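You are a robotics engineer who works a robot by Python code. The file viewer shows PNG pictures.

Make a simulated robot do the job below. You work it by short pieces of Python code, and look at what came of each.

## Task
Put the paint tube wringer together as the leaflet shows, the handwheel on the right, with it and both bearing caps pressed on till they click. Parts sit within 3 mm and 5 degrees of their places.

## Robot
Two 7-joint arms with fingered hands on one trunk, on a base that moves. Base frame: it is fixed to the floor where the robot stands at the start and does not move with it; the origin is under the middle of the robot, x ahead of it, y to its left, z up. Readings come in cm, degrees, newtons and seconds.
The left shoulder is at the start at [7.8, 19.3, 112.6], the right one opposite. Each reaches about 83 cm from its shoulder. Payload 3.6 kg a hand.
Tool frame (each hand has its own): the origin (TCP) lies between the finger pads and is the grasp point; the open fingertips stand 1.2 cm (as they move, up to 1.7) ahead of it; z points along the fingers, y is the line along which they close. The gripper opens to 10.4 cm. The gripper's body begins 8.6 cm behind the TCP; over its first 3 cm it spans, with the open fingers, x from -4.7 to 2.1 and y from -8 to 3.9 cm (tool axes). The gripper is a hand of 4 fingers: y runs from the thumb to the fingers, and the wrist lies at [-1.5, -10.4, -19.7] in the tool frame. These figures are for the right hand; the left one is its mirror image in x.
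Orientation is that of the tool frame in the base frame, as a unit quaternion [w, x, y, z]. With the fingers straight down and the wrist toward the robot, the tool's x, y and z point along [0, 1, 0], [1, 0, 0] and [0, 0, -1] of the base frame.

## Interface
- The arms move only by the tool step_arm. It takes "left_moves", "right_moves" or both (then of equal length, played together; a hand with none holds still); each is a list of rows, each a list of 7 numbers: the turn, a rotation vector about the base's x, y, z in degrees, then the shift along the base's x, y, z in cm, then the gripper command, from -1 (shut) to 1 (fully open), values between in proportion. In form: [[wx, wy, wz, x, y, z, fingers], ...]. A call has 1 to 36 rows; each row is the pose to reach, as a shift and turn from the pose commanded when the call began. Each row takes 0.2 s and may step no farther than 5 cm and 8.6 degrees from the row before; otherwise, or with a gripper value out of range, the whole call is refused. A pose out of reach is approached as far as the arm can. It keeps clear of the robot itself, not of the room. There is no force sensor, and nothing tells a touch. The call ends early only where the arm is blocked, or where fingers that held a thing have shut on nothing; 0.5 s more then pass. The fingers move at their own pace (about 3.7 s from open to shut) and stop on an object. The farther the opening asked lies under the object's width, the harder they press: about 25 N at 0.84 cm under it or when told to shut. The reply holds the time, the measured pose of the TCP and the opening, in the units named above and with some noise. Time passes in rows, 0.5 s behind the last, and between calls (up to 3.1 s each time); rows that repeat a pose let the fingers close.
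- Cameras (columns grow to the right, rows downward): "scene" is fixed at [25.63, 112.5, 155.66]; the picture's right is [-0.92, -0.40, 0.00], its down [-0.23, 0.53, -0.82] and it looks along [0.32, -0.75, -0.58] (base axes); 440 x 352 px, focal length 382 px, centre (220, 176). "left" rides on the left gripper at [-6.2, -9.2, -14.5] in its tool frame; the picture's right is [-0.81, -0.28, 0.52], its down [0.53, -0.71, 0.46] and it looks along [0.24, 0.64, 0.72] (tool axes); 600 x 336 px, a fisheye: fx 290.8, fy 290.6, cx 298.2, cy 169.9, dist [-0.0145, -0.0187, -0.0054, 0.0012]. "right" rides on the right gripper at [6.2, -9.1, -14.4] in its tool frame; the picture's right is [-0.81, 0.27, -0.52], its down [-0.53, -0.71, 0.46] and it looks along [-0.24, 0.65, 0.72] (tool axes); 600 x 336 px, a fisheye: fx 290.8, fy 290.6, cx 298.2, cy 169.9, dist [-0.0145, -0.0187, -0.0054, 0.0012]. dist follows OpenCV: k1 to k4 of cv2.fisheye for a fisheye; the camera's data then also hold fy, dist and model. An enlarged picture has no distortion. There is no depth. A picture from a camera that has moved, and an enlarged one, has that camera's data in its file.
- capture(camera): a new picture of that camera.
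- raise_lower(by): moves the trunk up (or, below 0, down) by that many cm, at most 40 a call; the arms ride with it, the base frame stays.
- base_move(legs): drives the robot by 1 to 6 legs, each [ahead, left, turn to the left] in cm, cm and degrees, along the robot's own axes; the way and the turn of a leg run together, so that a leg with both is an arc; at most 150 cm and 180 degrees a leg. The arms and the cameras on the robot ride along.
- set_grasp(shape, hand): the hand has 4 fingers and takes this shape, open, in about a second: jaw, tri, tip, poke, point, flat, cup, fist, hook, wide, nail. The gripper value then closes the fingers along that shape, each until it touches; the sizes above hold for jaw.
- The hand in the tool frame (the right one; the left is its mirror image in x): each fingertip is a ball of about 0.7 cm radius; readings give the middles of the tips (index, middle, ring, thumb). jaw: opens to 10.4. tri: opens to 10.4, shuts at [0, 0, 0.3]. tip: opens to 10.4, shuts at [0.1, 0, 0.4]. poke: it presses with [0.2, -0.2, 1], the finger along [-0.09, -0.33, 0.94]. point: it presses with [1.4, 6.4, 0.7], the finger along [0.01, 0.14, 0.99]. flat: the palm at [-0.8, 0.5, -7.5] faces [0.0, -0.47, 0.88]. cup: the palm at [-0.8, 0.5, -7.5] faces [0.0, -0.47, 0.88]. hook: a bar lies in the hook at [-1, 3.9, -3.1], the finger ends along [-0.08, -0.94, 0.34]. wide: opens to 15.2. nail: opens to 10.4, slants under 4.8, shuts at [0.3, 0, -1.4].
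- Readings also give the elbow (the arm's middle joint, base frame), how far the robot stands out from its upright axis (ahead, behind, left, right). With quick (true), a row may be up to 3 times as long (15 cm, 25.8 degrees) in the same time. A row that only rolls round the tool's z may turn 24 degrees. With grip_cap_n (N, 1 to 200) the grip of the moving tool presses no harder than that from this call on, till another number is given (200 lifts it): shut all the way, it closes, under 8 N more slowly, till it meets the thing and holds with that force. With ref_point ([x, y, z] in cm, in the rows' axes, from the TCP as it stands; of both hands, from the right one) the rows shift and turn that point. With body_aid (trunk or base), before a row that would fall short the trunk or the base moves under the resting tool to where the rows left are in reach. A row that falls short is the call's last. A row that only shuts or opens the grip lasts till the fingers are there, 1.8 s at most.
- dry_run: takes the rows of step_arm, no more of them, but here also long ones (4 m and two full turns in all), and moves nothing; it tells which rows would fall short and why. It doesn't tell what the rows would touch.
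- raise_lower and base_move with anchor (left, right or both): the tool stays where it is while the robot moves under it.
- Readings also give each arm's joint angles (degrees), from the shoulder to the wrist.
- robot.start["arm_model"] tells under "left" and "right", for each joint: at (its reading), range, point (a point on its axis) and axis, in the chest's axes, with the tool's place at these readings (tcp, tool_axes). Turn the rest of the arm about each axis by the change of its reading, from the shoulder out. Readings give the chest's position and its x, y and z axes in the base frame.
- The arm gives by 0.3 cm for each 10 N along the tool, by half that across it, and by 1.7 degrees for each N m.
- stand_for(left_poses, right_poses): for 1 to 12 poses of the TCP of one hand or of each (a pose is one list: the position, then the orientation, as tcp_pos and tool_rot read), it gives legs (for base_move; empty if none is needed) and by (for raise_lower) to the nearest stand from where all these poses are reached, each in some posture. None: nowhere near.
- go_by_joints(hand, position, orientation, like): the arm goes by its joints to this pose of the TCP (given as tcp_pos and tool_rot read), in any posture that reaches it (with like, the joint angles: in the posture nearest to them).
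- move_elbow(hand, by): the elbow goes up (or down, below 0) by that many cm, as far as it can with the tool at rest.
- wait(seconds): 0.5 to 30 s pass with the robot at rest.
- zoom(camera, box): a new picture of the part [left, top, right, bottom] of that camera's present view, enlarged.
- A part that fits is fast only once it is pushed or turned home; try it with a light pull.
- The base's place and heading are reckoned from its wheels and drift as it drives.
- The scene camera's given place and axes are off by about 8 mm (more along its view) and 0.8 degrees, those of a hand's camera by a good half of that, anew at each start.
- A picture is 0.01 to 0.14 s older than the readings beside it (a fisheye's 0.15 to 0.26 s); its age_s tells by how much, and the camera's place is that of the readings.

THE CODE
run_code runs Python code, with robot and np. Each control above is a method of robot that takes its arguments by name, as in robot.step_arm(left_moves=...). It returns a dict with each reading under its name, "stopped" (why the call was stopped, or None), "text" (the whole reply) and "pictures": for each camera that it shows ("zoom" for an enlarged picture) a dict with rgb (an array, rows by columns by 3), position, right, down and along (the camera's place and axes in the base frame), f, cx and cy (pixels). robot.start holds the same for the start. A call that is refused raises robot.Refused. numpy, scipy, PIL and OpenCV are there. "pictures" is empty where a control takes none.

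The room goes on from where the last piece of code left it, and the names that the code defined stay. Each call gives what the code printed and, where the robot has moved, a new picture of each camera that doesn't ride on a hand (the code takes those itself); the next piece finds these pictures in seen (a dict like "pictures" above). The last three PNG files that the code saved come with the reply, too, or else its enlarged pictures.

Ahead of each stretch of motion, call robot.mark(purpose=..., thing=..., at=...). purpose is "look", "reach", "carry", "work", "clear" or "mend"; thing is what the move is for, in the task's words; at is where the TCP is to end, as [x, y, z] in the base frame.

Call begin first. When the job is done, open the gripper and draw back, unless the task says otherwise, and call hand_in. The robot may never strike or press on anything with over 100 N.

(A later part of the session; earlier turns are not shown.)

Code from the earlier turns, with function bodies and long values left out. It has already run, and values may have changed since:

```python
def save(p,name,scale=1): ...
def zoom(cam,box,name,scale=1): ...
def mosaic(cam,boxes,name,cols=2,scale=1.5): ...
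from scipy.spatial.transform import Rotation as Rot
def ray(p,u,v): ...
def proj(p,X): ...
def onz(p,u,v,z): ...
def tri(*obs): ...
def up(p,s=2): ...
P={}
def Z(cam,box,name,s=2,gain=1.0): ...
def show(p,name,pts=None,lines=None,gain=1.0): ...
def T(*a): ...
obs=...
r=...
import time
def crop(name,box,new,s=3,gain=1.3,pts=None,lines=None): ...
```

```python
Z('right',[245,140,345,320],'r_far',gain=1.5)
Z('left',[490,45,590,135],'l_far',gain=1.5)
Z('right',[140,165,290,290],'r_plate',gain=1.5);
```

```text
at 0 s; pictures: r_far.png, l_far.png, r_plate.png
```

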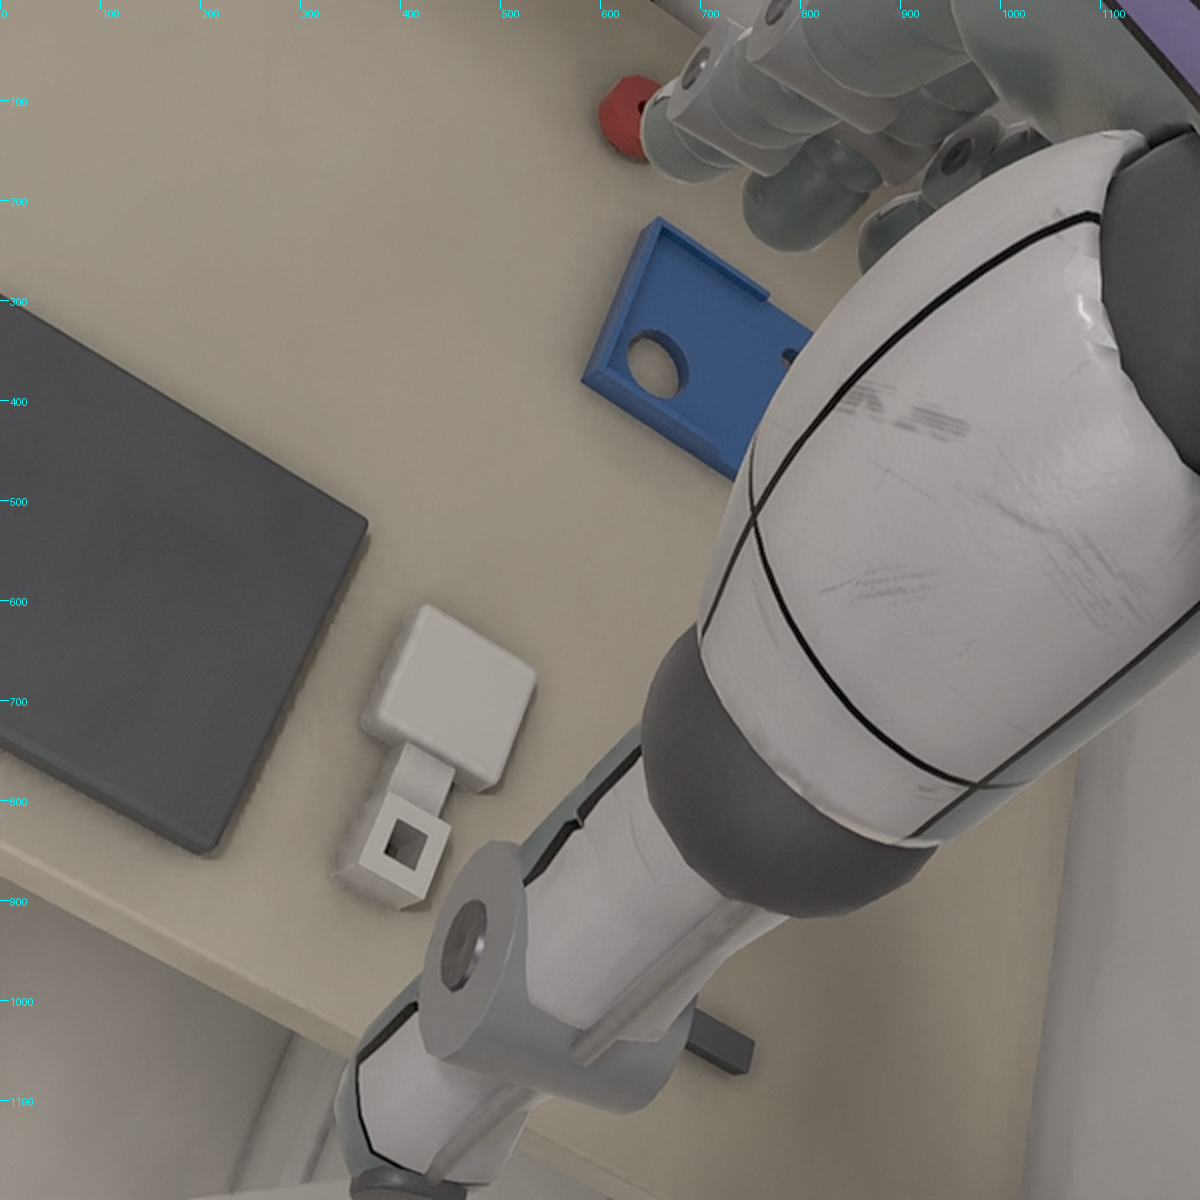

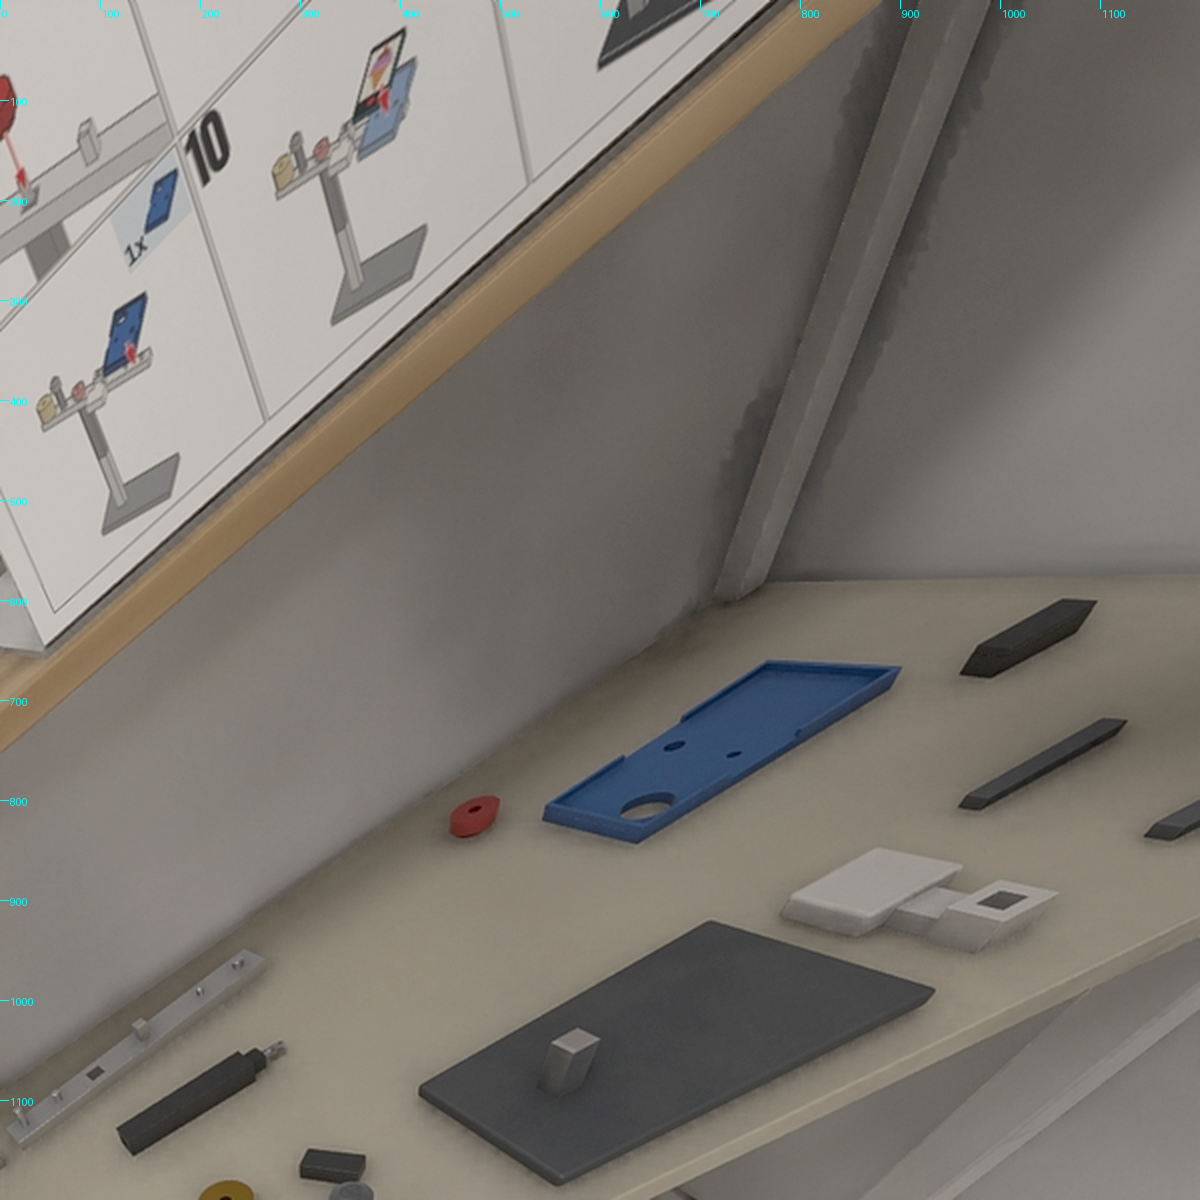

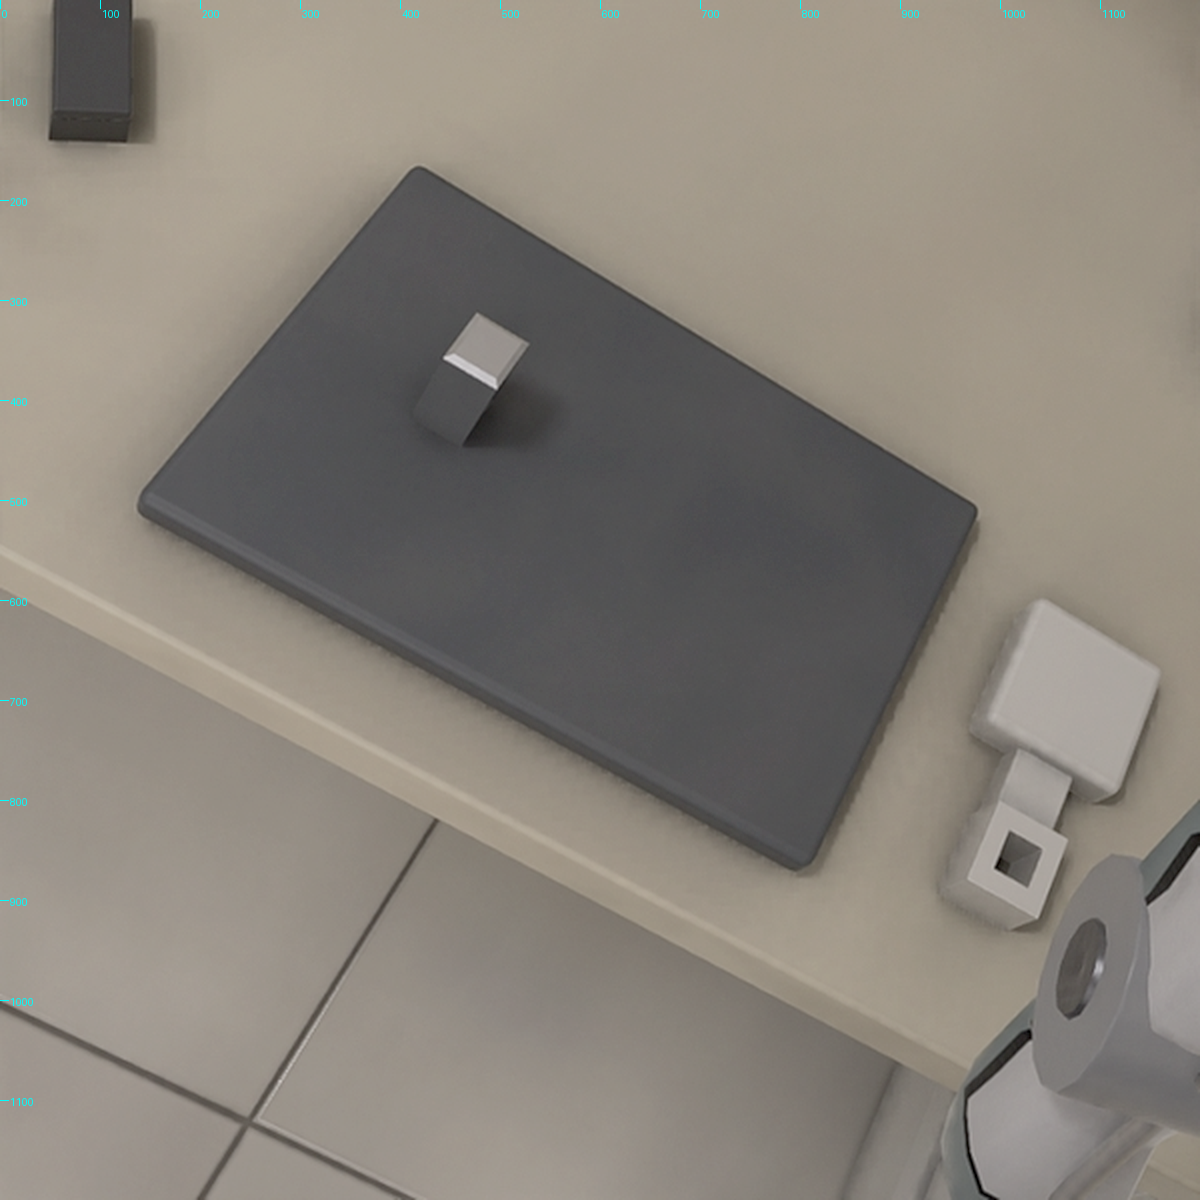

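```python
from scipy.optimize import least_squares
PAR={}  # name -> [value, prior mean, prior sigma]
def par(n,v,s=None):
    v=np.atleast_1d(np.array(v,float)); PAR[n]=[v.copy(),v.copy(),np.ones_like(v)*(1e3 if s is None else np.array(s))]
par('scene',np.zeros(6),[.6,.6,1.0,.6,.6,.6]); par('left',np.zeros(6),[.3,.3,.4,.35,.35,.35]); par('right',np.zeros(6),[.3,.3,.4,.35,.35,.35])
par('zt',75.5)
par('frame',[52,68,0]); par('fd',[1.6,.45,3.7,4.9,0.8,3,7]) # uw sw vi vo plate sb top (over table)
par('capA',[51,22,45]); par('capB',[57,-33,90]); par('cd',[2,.95,1.8])
def Rz(a): a=np.radians(a); return np.array([[np.cos(a),-np.sin(a),0],[np.sin(a),np.cos(a),0],[0,0,1]])
def F(u,v,z):
    def f(V):
        d=V['fd']; uu=np.sign(u)*{0:0,1:d[1],2:d[0]}[abs(u)]; vv=np.sign(v)*{0:0,1:d[2],2:d[3]}[abs(v)]
        return np.array([V['frame'][0],V['frame'][1],V['zt'][0]+d[4+z]])+Rz(V['frame'][2])@np.array([uu,vv,0])
    return f
def C(n,a,b,z):
    return lambda V: np.array([V[n][0],V[n][1],V['zt'][0]+z*V['cd'][2]])+Rz(V[n][2])@np.array([a*V['cd'][0],b*V['cd'][1],0])
OBS=[]
def ob(pic,f,u,v,s=1.5,tag=''):
    if isinstance(f,str):
        tag=f; f=(lambda n:(lambda V:V[n]))(f)
    OBS.append((pic,f,u,v,s,tag))
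def free(n,L,s=1.5):
    if n not in PAR: par(n,T(*L)[0])
    for pic,u,v in L: ob(pic,n,u,v,s)
CAM={'s':'scene','l':'left','r':'right'}
def fixcam(name,V,world=True):
    p=P[name]; e=V[CAM[name[0]]]
    R=np.stack([p['right'],p['down'],p['along']],1); pos=p['position']+R@e[:3]; R=R@Rot.from_rotvec(np.radians(e[3:])).as_matrix()
    if p.get('pose'):
        e=V[p['pose']]; pos=pos+e[:3]; R=Rot.from_rotvec(np.radians(e[3:])).as_matrix()@R
    if p.get('st') and world:
        s=V[p['st']]; c=np.array([52,60,0.]); pos=Rz(s[2])@(pos-c)+c+np.array([s[0],s[1],0]); R=Rz(s[2])@R
    q=dict(p); q.update(position=pos,right=R[:,0],down=R[:,1],along=R[:,2]); return q
def VV(): return {k:v[0] for k,v in PAR.items()}
EXTRA=[]
def solve(verbose=True,thr=3):
    names=list(PAR); sl={};i=0
    for n in names: sl[n]=slice(i,i+len(PAR[n][0])); i+=len(PAR[n][0])
    x0=np.concatenate([PAR[n][0] for n in names]); m=np.concatenate([PAR[n][1] for n in names]); sg=np.concatenate([PAR[n][2] for n in names])
    def res(x):
        V={n:x[sl[n]] for n in names}; cams={}; r=[]
        for pic,f,u,v,s,tag in OBS:
            if pic not in cams: cams[pic]=fixcam(pic,V)
            r.append((proj(cams[pic],f(V))[0]-(u,v))/s)
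        for e in EXTRA: r.append(np.atleast_1d(e(V)))
        return np.concatenate(r+[(x-m)/sg])
    S=least_squares(res,x0,loss='soft_l1',f_scale=2.0,x_scale='jac',max_nfev=40)
    cov=np.linalg.pinv(S.jac.T@S.jac); sd=np.sqrt(np.diag(cov))
    global SD; SD={n:sd[sl[n]] for n in names}
    for n in names: PAR[n][0]=S.x[sl[n]].copy()
    r=res(S.x)[:2*len(OBS)].reshape(-1,2)
    if verbose:
        print('rms',np.sqrt((r**2).mean()))
        for o,e in zip(OBS,r):
            if np.abs(e).max()>thr: print('  big',o[0],o[2],o[3],o[5],e*o[4])
def rep(*ns):
    for n in ns: print(n,PAR[n][0],'+-',SD[n])
for k in ['brass_hole','cone','reddot','scr_corner','screwR']: free(k,obs[k])
for k in ['wheel','tray1','tray2','tray3','tray4','brassEndL','brassEndR','greyEndL','greyEndR']: free(k,obs[k],3)
for pic,L in {'s_upR':[((2,-1,2),227,161),((1,-1,2),318,198),((1,-2,2),361,128),((-1,-1,2),393,227),((-2,-1,2),484,265),((-2,-2,2),527,194),((2,-1,0),237,572),((-2,-1,0),484,676),((1,-1,1),323,465),((1,-2,1),364,400),((-1,-1,1),393,495)],
 's_upL':[((2,2,2),261,134),((1,2,2),358,177),((1,1,2),408,97),((-1,2,2),436,210),((-2,2,2),534,254),((-2,1,2),584,172),((2,2,0),290,547),((-2,2,0),553,667),((-2,1,0),599,587),((1,2,1),374,448),((1,1,1),424,369),((-1,2,1),449,484)],
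 'r_frame3':[((-2,1,2),133,122),((-1,1,2),209,119),((1,1,2),271,117),((2,1,2),342,114),((-2,1,0),386,426),((2,1,0),553,401),((-1,1,1),372,323),((1,1,1),419,316),((-2,-2,2),587,396),((-1,-2,2),649,388),((1,-2,2),699,381),((2,-2,2),757,374),((-2,-2,0),768,650),((2,-2,0),910,616),((-1,-2,1),765,557),((1,-2,1),806,547)],
 'l_frame':[((2,-2,2),420,339),((1,-2,2),433,398),((-1,-2,2),444,446),((-2,-2,2),458,507),((2,-2,0),660,490),((-2,-2,0),705,649),((-2,-1,0),654,679),((1,-2,1),596,496),((-1,-2,1),608,542)]}.items():
    for c,u,v in L: ob(pic,F(*c),u,v,2,str(c))
free('lfTL',[('s_leaf2',307,325),('l_leaf',893,147)]);free('lfTR',[('s_leaf2',538,159),('r_frame2',1042,295)]);free('lfBR',[('s_leaf2',670,411),('r_frame2',971,516)])
free('lfBL',[('s_leaf2',455,595),('l_leaf',1139,493),('r_frame2',688,263)]);free('lfS',[('s_leaf2',358,480),('l_leaf',984,362),('r_frame2',681,104)])
free('lfC',[('s_leaf2',793,463),('r_frame2',1031,686)]);free('lfSR',[('s_leaf',498,412),('l_leaf',955,648),('r_frame2',523,107)]);free('lfSL',[('s_leaf',234,513),('l_leaf',528,857)])
free('bh1',[('s_cap2',168,352),('l_cap2',524,958)]);free('bh2',[('s_cap2',278,378),('l_cap2',601,968)])
free('bh3',[('s_cap2',217,448),('l_cap2',490,1035),('r_far',658,363)])
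free('white',[('l_cap2',945,1156),('r_plate',1018,858)]);free('post',[('l_far',574,1041),('r_plate',486,347)])
free('mic',[('s_cap',586,281),('l_cap',793,633),('r_cap',388,752)],3)
for pic,L in {'s_cap':[((1,1,1),348,320),((1,-1,1),332,283),((-1,-1,1),464,267),((-1,1,1),481,303),((1,1,0),345,364),((-1,1,0),478,348)],
 'r_cap':[((1,1,1),776,643),((1,-1,1),903,652),((-1,-1,1),903,860),((-1,1,1),771,858),((-1,-1,0),894,909),((-1,1,0),764,906)],
 'l_cap':[((1,1,1),551,515),((1,-1,1),592,435),((-1,-1,1),862,466),((-1,1,1),821,553),((1,1,0),553,574)]}.items():
    for c,u,v in L: ob(pic,C('capA',*c),u,v,2,'capA'+str(c))
for pic,L in {'s_cap2':[((-1,-1,1),513,228),((-1,1,1),553,236),((1,1,1),511,281),((1,-1,1),470,272),((1,-1,0),467,306),((1,1,0),509,317)],
 'l_cap2':[((-1,-1,1),1024,769),((-1,1,1),1068,772),((1,-1,0),891,866),((1,1,0),934,869)]}.items():
    for c,u,v in L: ob(pic,C('capB',*c),u,v,2,'capB'+str(c))
t=time.time();solve();print(time.time()-t); rep(*PAR)
```

```text
rms 0.45735775807493356
10.861796379089355
scene [-0.33 -0.54 -0.25  0.63 -0.14 -0.76] +- [0.45 0.33 0.7  0.06 0.19 0.14]
left [ 0.23  0.02  0.67  0.22  0.19 -0.47] +- [0.24 0.22 0.36 0.15 0.13 0.17]
right [-0.03 -0.01 -0.79  0.58  0.26  0.09] +- [0.26 0.24 0.39 0.16 0.12 0.17]
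zt [77.88] +- [0.53]
frame [50.88 65.24 -1.62] +- [0.38 0.38 0.23]
fd [1.49 0.42 3.71 4.69 0.77 3.19 7.58] +- [0.01 0.01 0.03 0.04 0.05 0.06 0.08]
capA [50.51 22.73 34.69] +- [0.38 0.25 0.34]
capB [ 57.94 -26.31  82.88] +- [0.51 0.53 0.8 ]
cd [1.81 0.81 1.49] +- [0.02 0.01 0.03]
brass_hole [51.39 30.18 80.63] +- [0.38 0.24 0.51]
cone [62.59 61.43 78.79] +- [0.44 0.38 0.53]
reddot [62.52 59.31 78.77] +- [0.44 0.37 0.53]
scr_corner [59.49 61.02 78.77] +- [0.42 0.37 0.53]
screwR [50.67 58.   78.49] +- [0.37 0.34 0.53]
wheel [46.09 47.59 80.68] +- [0.35 0.28 0.52]
tray1 [52.04 51.62 78.18] +- [0.38 0.31 0.53]
tray2 [51.71 40.7  78.26] +- [0.38 0.26 0.53]
tray3 [61.61 40.42 78.26] +- [0.45 0.28 0.55]
tray4 [61.88 51.38 78.23] +- [0.44 0.33 0.54]
brassEndL [53.96 50.78 80.12] +- [0.39 0.31 0.52]
brassEndR [53.66 39.2  79.99] +- [0.39 0.26 0.52]
greyEndL [59.96 50.61 80.12] +- [0.42 0.32 0.52]
greyEndR [59.7  41.3  79.99] +- [0.43 0.28 0.52]
lfTL [ 67.    48.74 120.74] +- [0.46 0.32 0.33]
lfTR [ 66.71  38.83 120.72] +- [0.46 0.29 0.32]
lfBR [ 63.4   38.9  115.02] +- [0.44 0.28 0.34]
lfBL [ 63.71  48.84 115.02] +- [0.44 0.31 0.34]
lfS [ 65.37  49.78 117.89] +- [0.45 0.32 0.33]
lfC [ 61.83  35.36 112.32] +- [0.43 0.27 0.35]
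lfSR [ 63.95  53.84 115.23] +- [0.44 0.34 0.34]
lfSL [ 65.58  64.45 117.45] +- [0.45 0.4  0.33]
bh1 [ 67.01 -15.67  78.76] +- [0.55 0.51 0.56]
bh2 [ 63.01 -15.57  78.77] +- [0.53 0.5  0.56]
bh3 [ 63.38 -10.36  78.75] +- [0.51 0.43 0.54]
white [43.26 -7.16 80.01] +- [0.4  0.39 0.54]
post [46.88 10.87 83.14] +- [0.38 0.28 0.51]
mic [45.25 25.34 83.63] +- [0.35 0.24 0.5 ]
at 0 s; pictures: none, as the robot has not moved
```

```python
Z('scene',[260,180,440,330],'s_floor',gain=1.4)
Z('scene',[200,20,440,212],'s_wall',gain=1.4)
Z('scene',[0,150,250,352],'s_shelf',gain=1.4);
```

```text
at 0 s; pictures: s_floor.png, s_wall.png, s_shelf.png
```

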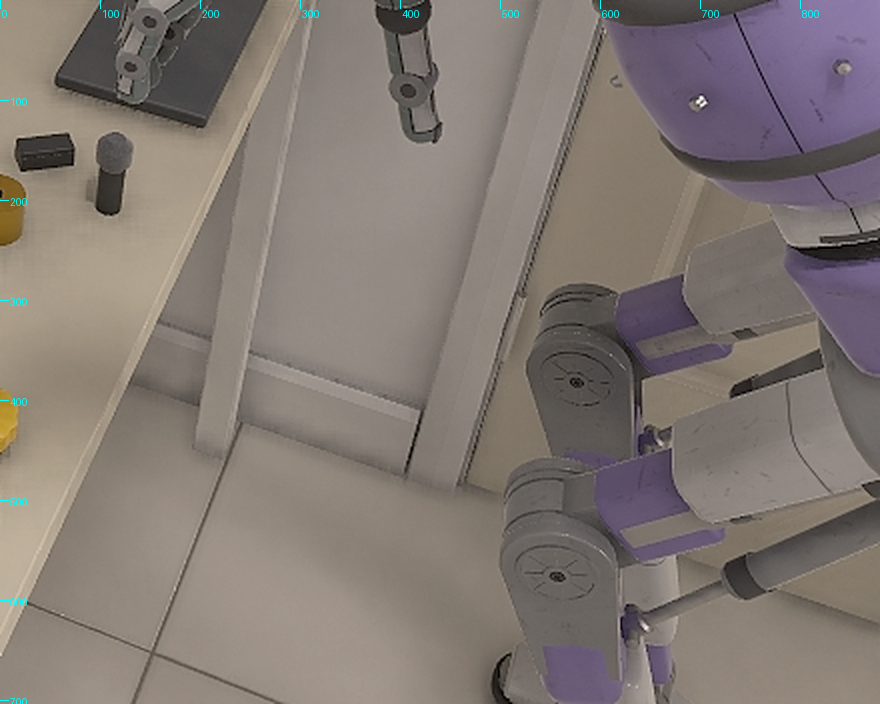

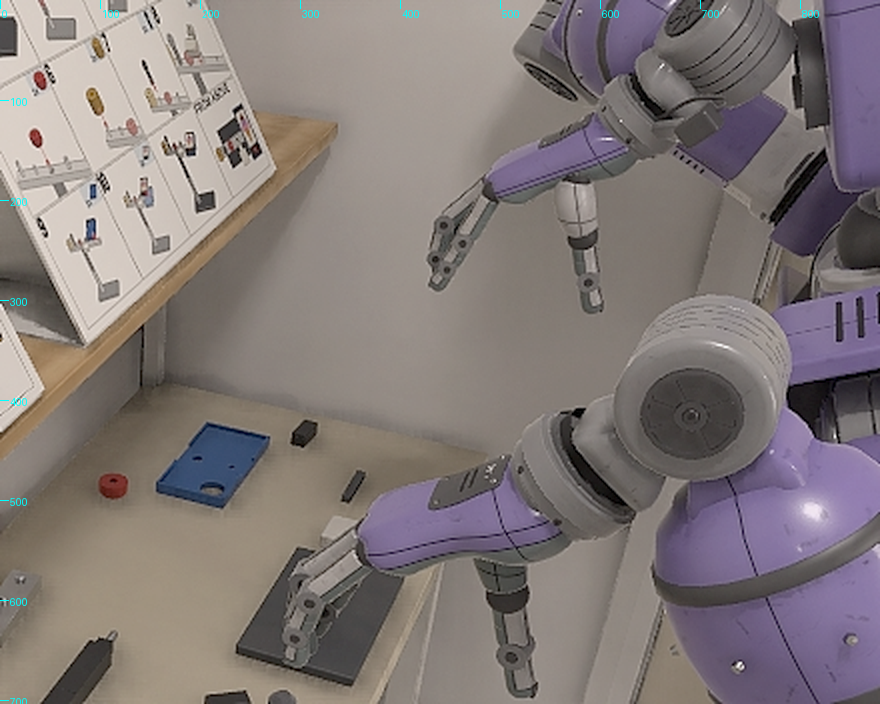

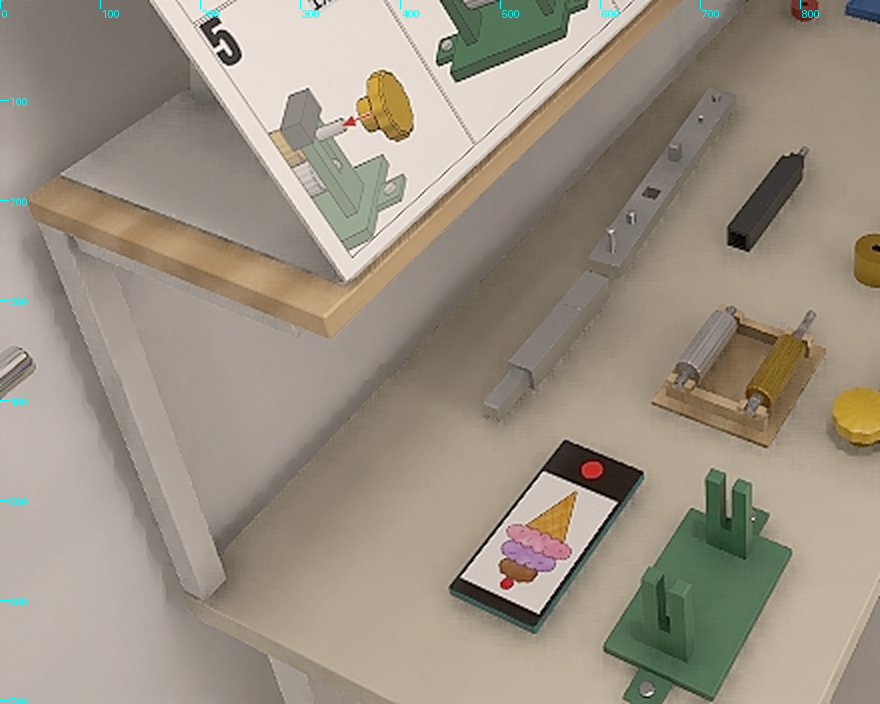

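```python
V=VV()
def OZ(pic,u,v,z): return onz(fixcam(pic,VV()),u,v,z)
zt=V['zt'][0]
print('skirting',OZ('s_floor',242,423,0),OZ('s_floor',403,474,0),'doorframe',OZ('s_floor',455,491,0),'leg',OZ('s_floor',222,457,0))
print('table right edge',OZ('s_cap2',70,110,zt),OZ('s_cap2',879,287,zt),'front',OZ('s_floor',150,335,zt),OZ('s_frame',780,690,zt),'left',OZ('s_shelf',200,600,zt),OZ('s_shelf',400,690,zt))
for z in (111,111.5,112): print('shelf',OZ('s_wall',337,124,z),OZ('s_shelf',322,314,z),OZ('s_shelf',28,196,z))
AM=robot.start['arm_model']
def fk(hand,q,chest=None):
    m=AM[hand]; pts=[np.array(p,float) for p in m['point']]; ax=[np.array(a,float) for a in m['axis']]
    R=np.eye(3); t=np.zeros(3); out=[]
    for i in range(7):
        p=R@pts[i]+t; a=R@ax[i]; out.append(p)
        Ri=Rot.from_rotvec(a/np.linalg.norm(a)*np.radians(q[i]-m['at'][i])).as_matrix()
        R=Ri@R; t=Ri@(t-p)+p
    tcp=R@np.array(m['tcp'])+t; Rt=R@np.array(m['tool_axes']).T; out=np.array(out)
    if chest is not None:
        c,A=chest; tcp=c+A@tcp; Rt=A@Rt; out=c+out@A.T
    return tcp,Rt,out
def chest(r): return np.array(r['chest position']),np.array(r['chest axes']).T
S=robot.start
for h in ('left','right'): print(fk(h,S[h+'_joint angles'],chest(S)))
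def q2R(q): return Rot.from_quat([q[1],q[2],q[3],q[0]]).as_matrix()
def R2q(R): q=Rot.from_matrix(R).as_quat(); return [float(q[3]),float(q[0]),float(q[1]),float(q[2])]
R0=np.array([[0,1,0],[1,0,0],[0,0,-1.]]).T
def rv(R): return np.degrees(Rot.from_matrix(R).as_rotvec())
def RV(v): return Rot.from_rotvec(np.radians(v)).as_matrix()
d=np.array([57.9,-26.3,79.2])-S['right_tcp_pos']
r=robot.dry_run(right_moves=[[0,0,-7,d[0],d[1],d[2]+8,0],[0,0,-7,*d,0]]); print(r['text']); print(r.keys())
print(robot.stand_for(right_poses=[[57.9,-26.3,79.2]+R2q(Rz(-7)@R0)])['text'])
```

```text
skirting [ 39.83 -32.53   0.  ] [ 21.93 -32.67   0.  ] doorframe [ 16.35 -32.64   0.  ] leg [ 40.68 -26.79   0.  ]
table right edge [ 77.08 -32.85  77.88] [ 45.95 -32.14  77.88] front [39.59 35.31 77.88] [40.54 68.04 77.88] left [81.23 78.71 77.88] [65.3  78.51 77.88]
shelf [ 60.36 -34.92 111.  ] [ 63.76  78.69 111.  ] [ 83.68  78.02 111.  ]
shelf [ 59.98 -33.29 111.5 ] [ 63.34  79.06 111.5 ] [ 83.05  78.4  111.5 ]
shelf [ 59.6  -31.66 112.  ] [ 62.92  79.44 112.  ] [ 82.41  78.78 112.  ]
(array([ 32.88,  47.87, 108.02]), array([[-0.,  1.,  0.],
       [ 1.,  0., -0.],
       [-0.,  0., -1.]]), array([[  7.67,  12.39, 112.65],
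       [  7.67,  19.19, 112.65],
       [  6.27,  27.95, 109.67],
       [  4.74,  49.4 , 104.83],
       [ 10.64,  51.36, 112.22],
       [ 22.43,  49.38, 127.74],
       [ 25.74,  49.38, 123.35]]))
(array([ 35.29,   3.04, 111.9 ]), array([[ 0.,  1.,  0.],
       [ 1., -0., -0.],
       [-0.,  0., -1.]]), array([[  7.67, -12.53, 112.65],
       [  7.67, -19.33, 112.65],
       [ 16.15, -21.58, 115.91],
       [ 36.09, -24.25, 124.88],
       [ 34.03, -15.38, 128.13],
       [ 24.84,   1.56, 131.63],
       [ 28.16,   1.55, 127.23]]))
every row is in reach
right fingertips at the last pose, as now bent (base frame): [[63.6, -26.4, 78.9], [63.5, -28.1, 78.8], [63.3, -29.8, 79.2], [52.0, -25.6, 79.0]]
dict_keys(['stopped', 'text', 'every row is in reach', 'right fingertips at the last pose, as now bent (base frame)', 'pictures'])
legs: []
by: 0.0
at 0 s; pictures: scene
```

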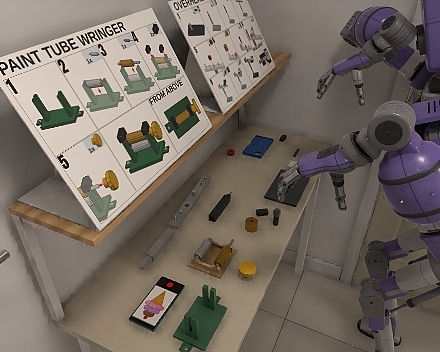

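```python
def ik(hand,q0,pos,R,ch,it=60):
    q=np.array(q0,float); lo,hi=np.array(AM[hand]['range']).T
    def err(q):
        p,Rt,_=fk(hand,q,ch); return np.concatenate([pos-p,rv(R@Rt.T)*0.3])
    for k in range(it):
        e=err(q)
        if np.linalg.norm(e)<0.02: break
        J=np.stack([(e-err(q+np.eye(7)[i]*.1))/.1 for i in range(7)],1)
        dq=J.T@np.linalg.solve(J@J.T+1e-3*np.eye(6),e); dq*=min(1,8/np.abs(dq).max())
        q=np.clip(q+dq,lo,hi)
    return q,np.linalg.norm(err(q))
def simpath(hand,q,poses,ch,n=12):
    p0,Ra,_=fk(hand,q,ch)
    for name,p1,Rb in poses:
        p1=np.array(p1,float); w=rv(Rb@Ra.T); E=[];el=[]
        for s in np.linspace(0,1,n+1)[1:]:
            q,e=ik(hand,q,p0+(p1-p0)*s,RV(w*s)@Ra,ch); E.append(e); el.append(fk(hand,q,ch)[2][3])
        J=fk(hand,q,ch)[2]; el=np.array(el)
        print(f'{name:8s} err {max(E):.2f} q',q.round(0),'elbow',J[3].round(0),'min y,z',el[:,1].min().round(0),el[:,2].min().round(0),'wrist',J[5].round(0),'d',np.linalg.norm(J[5]-J[1]).round(1))
        p0,Ra=p1,Rb
    return q
def Rt(yaw,tilt=0): return Rz(yaw)@RV([-tilt,0,0])@R0   # tilt: wrist toward +tool x
print(Rt(0,15))
c0,A0=chest(S)
RP=[('capB',[57.9,-26.3,79.2],Rt(-7,12)),('up',[52,-15,92],Rt(0,12)),('upR',[50.8,61,87],Rt(88.4,12)),('capA',[50.5,22.7,79.2],Rt(-55,12)),('up',[50.5,24,92],Rt(-55,12)),('upL',[51,69.4,87],Rt(88.4,12)),('wheel',[46,47.6,80.5],Rt(-1.6,20)),('ins',[50.6,57,84],Rt(-1.6,20-90))]
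LP=[('grey',[59.8,46,80.4],Rt(-1.6)),('over',[50.9,65.2,88],Rt(-1.6)),('in',[50.9,65.2,82],Rt(-1.6)),('brass',[53.8,46,80.4],Rt(-1.6))]
for a,b in [(6,35)]:
    ch=(c0+[a,b,0],A0); print(a,b)
    simpath('right',S['right_joint angles'],RP,ch); simpath('left',S['left_joint angles'],LP,ch)
print(robot.stand_for(right_poses=[list(p)+R2q(R) for n,p,R in RP],left_poses=[list(p)+R2q(R) for n,p,R in LP])['text'])
```

```text
[[ 0.    1.    0.  ]
 [ 0.97  0.   -0.26]
 [-0.26  0.   -0.97]]
6 35
capB     err 1.79 q [ 105.   78.  -98.   68.  -99.   30. -172.] elbow [ 22. -14. 110.] min y,z -16.0 110.0 wrist [ 48. -22.  99.] d 53.0
up       err 0.88 q [ 124.   97.  -95.  109. -112.   55. -165.] elbow [ 13. -16. 112.] min y,z -16.0 111.0 wrist [ 42. -12. 112.] d 39.6
upR      err 0.61 q [ 129.   -9. -110.   82.  -95.   34. -172.] elbow [ 44.  23. 116.] min y,z -16.0 111.0 wrist [ 48.  51. 107.] d 49.3
capA     err 0.01 q [ 119.   22. -114.  109. -113.  104.  -39.] elbow [ 43.   6. 110.] min y,z 6.0 110.0 wrist [47. 33. 99.] d 39.7
up       err 0.02 q [ 131.   23. -103.  114.  -99.  114.  -42.] elbow [ 43.   6. 117.] min y,z 6.0 111.0 wrist [ 47.  34. 112.] d 37.8
upL      err 5.03 q [ 121.  -23. -103.   57.  -91.   40. -172.] elbow [ 41.  30. 112.] min y,z 9.0 112.0 wrist [ 49.  58. 107.] d 55.5
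wheel    err 0.01 q [ 127.  -21. -119.   93. -112.   92.  -67.] elbow [ 42.  29. 114.] min y,z 29.0 114.0 wrist [ 36.  53. 100.] d 45.5
ins      err 9.46 q [  37.   -3.  -42.  104. -164.   37. -113.] elbow [19. 19. 82.] min y,z 9.0 82.0 wrist [40. 38. 89.] d 41.6
grey     err 0.02 q [-46. 146.  49. 112.  41. -53. 102.] elbow [ 41.  70. 117.] min y,z 70.0 104.0 wrist [ 49.  48. 100.] d 38.4
over     err 0.02 q [-10.  97.  27. 131.  53. -52.  59.] elbow [ 19.  85. 115.] min y,z 71.0 115.0 wrist [ 40.  67. 108.] d 30.1
in       err 0.02 q [-23. 103.  26. 128.  38. -44.  73.] elbow [ 22.  84. 115.] min y,z 84.0 115.0 wrist [ 40.  67. 102.] d 31.7
brass    err 0.01 q [-46. 143.  48. 125.  35. -61. 109.] elbow [ 40.  71. 117.] min y,z 71.0 116.0 wrist [ 43.  48. 100.] d 32.9
legs: [[15.0, 30.0, 0.0], [0.0, 0.0, 15.0]]
by: -10.0
at 0 s; pictures: scene
```

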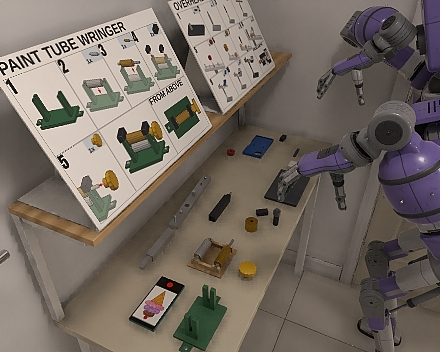

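```python
def rotm(a,th):
    K=np.array([[0,-a[2],a[1]],[a[2],0,-a[0]],[-a[1],a[0],0]]); return np.eye(3)+np.sin(th)*K+(1-np.cos(th))*K@K
AMn={h:dict(p=np.array(AM[h]['point']),a=np.array(AM[h]['axis'])/np.linalg.norm(AM[h]['axis'],axis=1)[:,None],at=np.array(AM[h]['at']),tcp=np.array(AM[h]['tcp']),R=Rot.from_matrix(np.array(AM[h]['tool_axes']).T).as_matrix(),rg=np.array(AM[h]['range'])) for h in AM}
def fk2(hand,q,ch):
    m=AMn[hand]; t,R=ch[0].copy(),ch[1].copy(); Pn=[];An=[]
    for i in range(7):
        p=R@m['p'][i]+t; a=R@m['a'][i]; Pn.append(p);An.append(a)
        Ri=rotm(a,np.radians(q[i]-m['at'][i])); R=Ri@R; t=Ri@(t-p)+p
    return R@m['tcp']+t,R@m['R'],np.array(Pn),np.array(An)
def jac(hand,q,ch):
    p,R,Pn,An=fk2(hand,q,ch)
    return p,R,Pn,np.concatenate([np.cross(An,p-Pn).T*np.pi/180,An.T*0.3])
def ik2(hand,q0,pos,R,ch,clip=False,it=40):
    q=np.array(q0,float); lo,hi=AMn[hand]['rg'].T
    for k in range(it):
        p,Rc,Pn,J=jac(hand,q,ch); e=np.concatenate([pos-p,rv(R@Rc.T)*.3])
        if np.linalg.norm(e)<.03: break
        dq=J.T@np.linalg.solve(J@J.T+1e-4*np.eye(6),e); dq*=min(1,15/np.abs(dq).max()); q=q+dq
        if clip: q=np.clip(q,lo,hi)
    return q,np.linalg.norm(e)
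def swivel(hand,Pn):
    s,e,w=Pn[1],Pn[3],Pn[5]; n=(w-s)/np.linalg.norm(w-s); d=np.array([0,0,-1.]); d-=n*(d@n); d/=np.linalg.norm(d); o=np.cross(n,d)*(1 if hand=='left' else -1)
    return np.degrees(np.arctan2((e-s)@o,(e-s)@d))
NOM={'left':np.array([40,40,50,90,87,-80,20.]),'right':np.array([40,40,-50,90,-87,80,-20.])}
def manifold(hand,pos,R,ch):
    q,e=ik2(hand,NOM[hand],np.array(pos,float),R,ch,it=100)
    if e>.1: return []
    out=[]
    for sg in (1,-1):
        qq=q.copy(); prev=None
        for k in range(45):
            p,Rc,Pn,J=jac(hand,qq,ch); n=np.linalg.svd(J)[2][-1]
            n*= sg if prev is None else np.sign(n@prev); prev=n
            sw=swivel(hand,Pn); q2=qq.copy()
            if (q2[5]>0)!=(hand=='right'): q2[4]+=180;q2[5]*=-1;q2[6]+=180
            q2=(q2+180)%360-180
            lo,hi=AMn[hand]['rg'].T
            out.append((sw,np.minimum(q2-lo,hi-q2).min(),q2,Pn[3],np.linalg.norm(Pn[5]-Pn[1])))
            if sw<-30 or sw>130: break
            qq,e=ik2(hand,qq+n*7,np.array(pos,float),R,ch)
    return sorted(out,key=lambda a:a[0])
def scan(hand,poses,ch):
    for n,p,R in poses:
        M=manifold(hand,p,R,ch); ok=[m for m in M if m[1]>3]
        if not ok: print(f'  {n:7s} none',len(M)); continue
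        b=max(ok,key=lambda m:m[1]); print(f'  {n:7s} sw {ok[0][0]:.0f}..{ok[-1][0]:.0f} best {b[0]:.0f} m {b[1]:.0f}',b[2].round(0),'elb',b[3].round(0),f'd {b[4]:.0f}')
for a,b in [(6,35),(0,50)]:
    ch=(c0+[a,b,0],A0); print(a,b); scan('right',RP,ch); scan('left',LP,ch)
print('0,25'); scan('right',RP[:2],(c0+[0,25,0],A0))
```

```text
6 35
  capB    sw 4..65 best 33 m 19 [  52.   45.   18.   68. -143.   67.  153.] elb [24. -7. 94.] d 53
  up      sw 83..132 best 132 m 23 [  27.  121.  -26.  109. -101.   21. -149.] elb [ 17. -12. 127.] d 40
  upR     sw 24..51 best 40 m 10 [  85.  -13.  -60.   81. -136.   77.  162.] elb [39. 25. 96.] d 49
  capA    sw 94..134 best 120 m 20 [ 130.   16. -127.  109. -104.   92.  -34.] elb [ 44.   9. 116.] d 40
  up      sw 110..132 best 128 m 19 [ 151.   15. -124.  114.  -86.   93.  -41.] elb [ 41.  10. 126.] d 38
  upL     none 32
  wheel   sw 87..112 best 96 m 8 [ 113.  -15. -108.   93. -127.  105.  -74.] elb [ 43.  26. 108.] d 45
  ins     sw -23..135 best 99 m 9 [ 106.   10. -120.  104.  155.   52.    8.] elb [ 43.  13. 103.] d 42
  grey    sw -17..131 best 102 m 32 [ 118.   41. -111.  112.   39.  -63.   88.] elb [ 39.  73. 110.] d 38
  over    sw 12..99 best 98 m 13 [ 151.   86. -131.  131.   53.  -55.   56.] elb [ 19.  85. 113.] d 30
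  in      sw -31..108 best 103 m 16 [ 126.   83. -118.  128.   41.  -49.   64.] elb [ 20.  85. 112.] d 32
  brass   sw -18..128 best 97 m 19 [ 113.   46. -106.  125.   33.  -73.   92.] elb [ 37.  75. 108.] d 33
0 50
  capB    none 0
  up      sw -2..107 best 31 m 29 [  69.   57.   12.   60. -133.   79.  143.] elb [ 20.   4. 101.] d 55
  upR     sw -2..130 best 32 m 26 [  78.    3.  -43.   94. -130.   86.  145.] elb [32. 31. 93.] d 45
  capA    sw -24..131 best 111 m 24 [ 124.   42. -120.  104. -122.   91.  -60.] elb [ 32.  12. 112.] d 41
  up      sw 95..133 best 116 m 21 [ 147.   41. -126.  110. -105.   94.  -64.] elb [ 31.  12. 122.] d 39
  upL     sw 9..131 best 46 m 18 [  89.   -3.  -58.   80. -126.   73.  154.] elb [35. 35. 98.] d 50
  wheel   sw -5..134 best 115 m 25 [ 127.    8. -122.  112. -127.   89.  -72.] elb [ 39.  29. 115.] d 38
  ins     sw -21..131 best 14 m 31 [  38.   10.  -22.  107. -133.   43. -137.] elb [14. 27. 82.] d 40
  grey    sw -3..131 best 81 m 37 [103.  14. -89.  84.  37. -74.  76.] elb [ 37.  74. 103.] d 49
  over    sw -19..128 best 106 m 20 [ 135.   51. -117.  124.   49.  -64.   85.] elb [ 29.  92. 117.] d 33
  in      sw -21..128 best 99 m 23 [ 117.   52. -107.  121.   39.  -65.   83.] elb [ 29.  92. 110.] d 35
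  brass   sw -10..134 best 95 m 39 [ 113.   16. -103.   99.   41.  -75.   93.] elb [ 38.  75. 107.] d 43
0,25
  capB    sw 19..124 best 115 m 25 [ 124.   67. -122.   76. -115.   32. -146.] elb [ 22. -22. 112.] d 51
  up      sw 18..103 best 95 m 29 [ 139.   80. -112.  112. -120.   60. -143.] elb [ 15. -25. 114.] d 38
at 0 s; pictures: none, as the robot has not moved
```

```python
tl=-18
RP=[('hoverB',[52,-18,90],Rt(-80,tl)),('capB',[57.9,-26.3,79.2],Rt(-97,tl)),('upL',[51,69.4,87],Rt(-1.6,tl)),('capA',[50.5,22.7,79.2],Rt(34.7,tl)),('upR',[50.8,61,87],Rt(-1.6,tl)),('wheel',[46,47.6,80.5],Rt(-1.6,20)),('ins',[50.6,57,84],Rt(-1.6,20-90))]
for a,b in [(6,35),(5,42),(2,48),(0,25)]:
    ch=(c0+[a,b,0],A0); print(a,b); scan('right',RP,ch)
```

```text
6 35
  hoverB  sw 91..131 best 112 m 32 [  31.  103.  -18.  112. -129.   65.  -57.] elb [ 16. -15. 119.] d 38
  capB    sw -31..125 best 112 m 34 [ 116.   72. -113.   75. -130.   61.  -52.] elb [ 26. -13. 110.] d 51
  upL     none 31
  capA    sw -12..123 best 108 m 27 [ 121.   60. -120.  117. -111.   23. -143.] elb [ 31. -10. 111.] d 36
  upR     sw 58..122 best 79 m 11 [ 107.  -12.  -91.   89. -144.   85.  -70.] elb [ 43.  25. 105.] d 47
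  wheel   sw 87..112 best 96 m 8 [ 113.  -15. -108.   93. -127.  105.  -74.] elb [ 43.  26. 108.] d 45
  ins     sw -23..135 best 99 m 9 [ 106.   10. -120.  104.  155.   52.    8.] elb [ 43.  13. 103.] d 42
5 42
  hoverB  sw 91..135 best 119 m 41 [  24.  106.  -17.   98. -122.   52.  -66.] elb [ 16.  -8. 120.] d 44
  capB    sw -31..133 best 113 m 41 [ 109.   67. -106.   53. -122.   52.  -68.] elb [ 27.  -5. 109.] d 56
  upL     sw 58..118 best 79 m 9 [ 107.  -14.  -91.   83. -144.   82.  -72.] elb [ 41.  33. 105.] d 49
  capA    sw -2..32 best 12 m 13 [  42.   14.   12.  111. -130.  101.  159.] elb [21. 14. 84.] d 39
  upR     sw 53..134 best 87 m 24 [ 113.    1.  -96.  103. -140.   82.  -65.] elb [ 44.  25. 108.] d 42
  wheel   sw -6..130 best 110 m 17 [ 124.   -6. -117.  107. -121.   97.  -67.] elb [ 43.  29. 113.] d 40
  ins     sw -26..128 best 109 m 16 [ 112.   19. -127.  111.  148.   51.   17.] elb [ 42.  15. 106.] d 39
2 48
  hoverB  sw -35..103 best 97 m 40 [ 125.   86. -102.   78. -124.   58.  -89.] elb [ 15.  -2. 112.] d 50
  capB    none 0
  upL     sw 52..131 best 83 m 20 [ 110.   -3.  -92.   92. -141.   79.  -73.] elb [ 40.  33. 106.] d 46
  capA    sw -1..123 best 114 m 19 [ 128.   68. -128.   99.  -52.   27.  151.] elb [ 24.   1. 113.] d 44
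  upR     sw 47..135 best 109 m 31 [ 129.    8. -112.  108. -133.   65.  -56.] elb [ 41.  27. 116.] d 40
  wheel   sw -10..134 best 114 m 24 [ 127.    4. -121.  113. -124.   91.  -69.] elb [ 41.  29. 115.] d 38
  ins     sw -24..129 best 6 m 26 [  34.    4.  -22.  110. -138.   45. -138.] elb [14. 27. 82.] d 39
0 25
  hoverB  sw -31..111 best 99 m 30 [ 133.   75. -112.  112. -132.   85.  -51.] elb [ 18. -24. 114.] d 38
  capB    sw -34..131 best 110 m 34 [ 115.   59. -111.   76. -130.   72.  -43.] elb [ 26. -20. 110.] d 51
  upL     none 0
  capA    sw -15..130 best 102 m 38 [ 114.   41. -109.  104. -114.   29. -134.] elb [ 33. -13. 109.] d 42
  upR     none 31
  wheel   none 33
  ins     sw 93..98 best 93 m 3 [ 101.   -7. -111.   75.  161.   37.    4.] elb [ 36.  12. 101.] d 51
at 0 s; pictures: none, as the robot has not moved
```

```python
robot.mark(purpose='reach',thing='bearing cap and rollers (stand in front of the wringer)',at=[39.5,44.1,111.8])
S=robot.base_move(legs=[[4.5,41,0]]); print(S['text'])
pl=robot.capture(camera='left')['pictures']['left']; pr=robot.capture(camera='right')['pictures']['right']
save(pl,'l.png',2); save(pr,'r.png',2)
```

```text
clock: 4.4
left_tcp_pos: [37.31, 88.43, 107.91]
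left_tool_rot: [0.0, 0.707, 0.707, 0.0]
left_gripper_width: 10.36
left_shape: jaw
left_fingertips: [[-0.59, 5.82, 0.29], [1.03, 5.98, 0.45], [2.8, 6.07, 0.03], [0.05, -5.93, 0.25]]
left_joint angles: [5.9, 69.4, 76.7, 115.9, 87.0, -105.7, 6.1]
left_elbow: [8.92, 89.88, 104.55]
right_tcp_pos: [39.88, 43.71, 111.78]
right_tool_rot: [0.001, 0.707, 0.707, 0.0]
right_gripper_width: 10.37
right_shape: jaw
right_fingertips: [[0.53, 5.86, 0.23], [-1.02, 5.87, 0.4], [-2.81, 5.88, 0.01], [-0.07, -5.97, 0.22]]
right_joint angles: [142.2, 13.9, -65.9, 124.8, -91.8, 115.2, -72.8]
right_elbow: [40.5, 16.4, 124.76]
trunk travel left (down, up): [-35.9, 17.7]
robot x, y, heading: [4.5, 40.3, 0.2]
stands out: [43.8, 27.1, 57.3, 31.3]
chest position: [10.37, 40.62, 113.51]
chest axes: [[0.8562, 0.0009, -0.5167], [-0.0012, 1.0, -0.0003], [0.5167, 0.0008, 0.8562]]
at 4 s; pictures: scene, l.png, r.png
```

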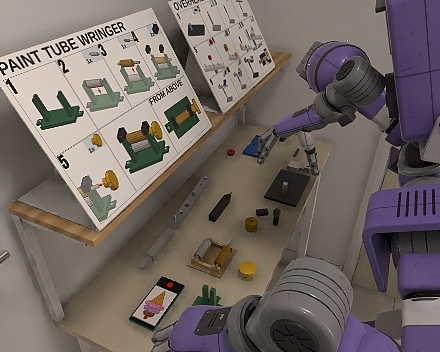

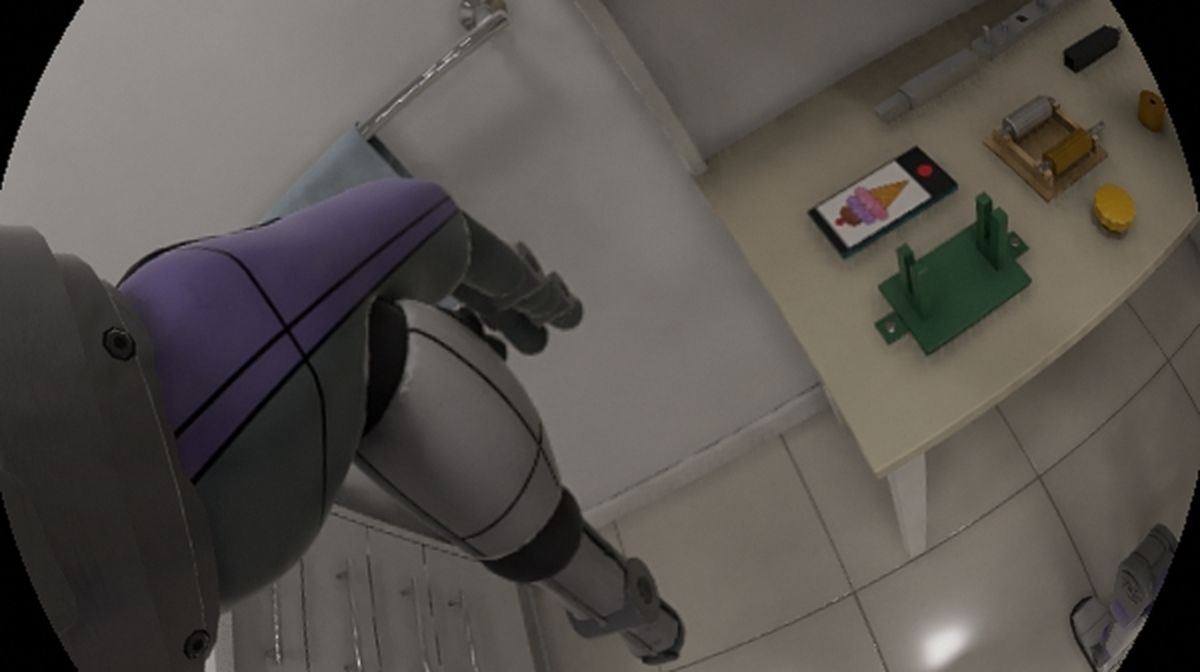

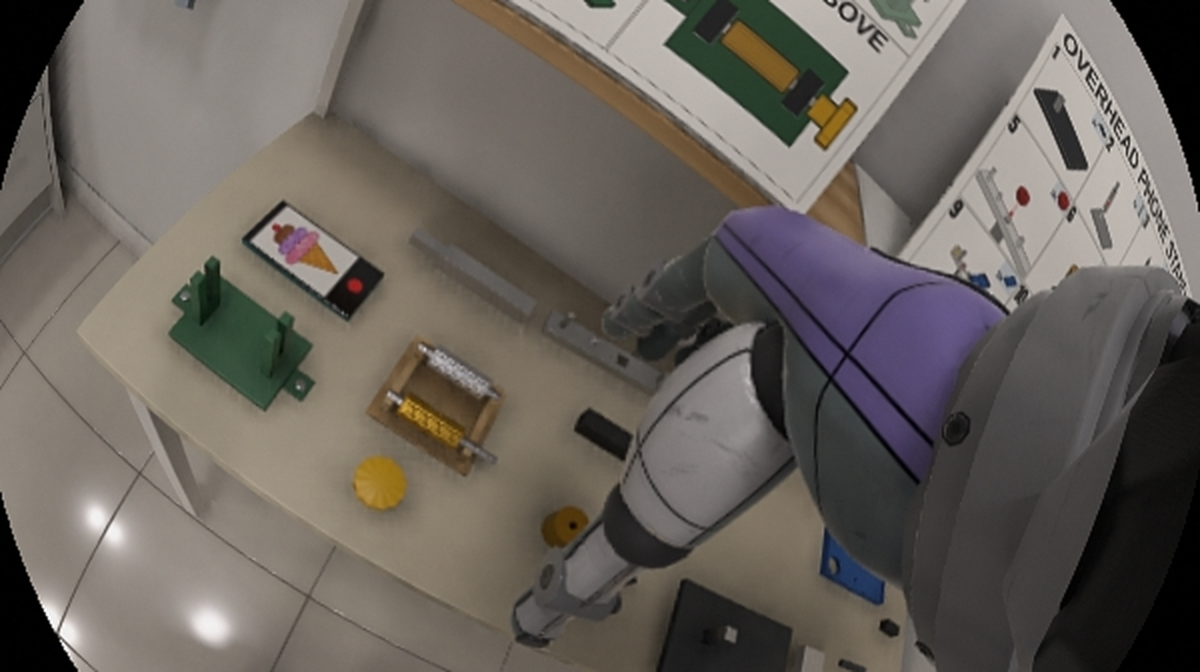

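```python
print(seen['scene']['position'],seen['scene']['along'])
par('st0',[0,0,0],[.6,.6,.5])
for k in P:
    if k[0] in 'lr': P[k]['st']='st0'
def Zw(cam,X,rad,name,gain=1.4,s=2,overlay=None):
    # zoom about world point X, half-size rad cm
    p=robot.capture(camera=cam)['pictures'][cam]; u,v=proj(p,X)[0]; r=rad*p['f']/np.linalg.norm(np.array(X)-p['position'])
    H,W=p['rgb'].shape[:2]
    box=[max(0,u-r*(1.25 if cam=='scene' else 1)),max(0,v-r),min(W,u+r*(1.25 if cam=='scene' else 1)),min(H,v+r)]
    return Z(cam,box,name,s=s,gain=gain)
Zw('right',[51,65,81],9,'r1_frame',1.7); Zw('left',[51,65,81],9,'l1_frame',1.7); Zw('right',[53,46,79],10,'r1_rol');
```

```text
[ 25.63 112.5  155.66] [ 0.32 -0.75 -0.58]
at 4 s; pictures: r1_frame.png, l1_frame.png, r1_rol.png
```

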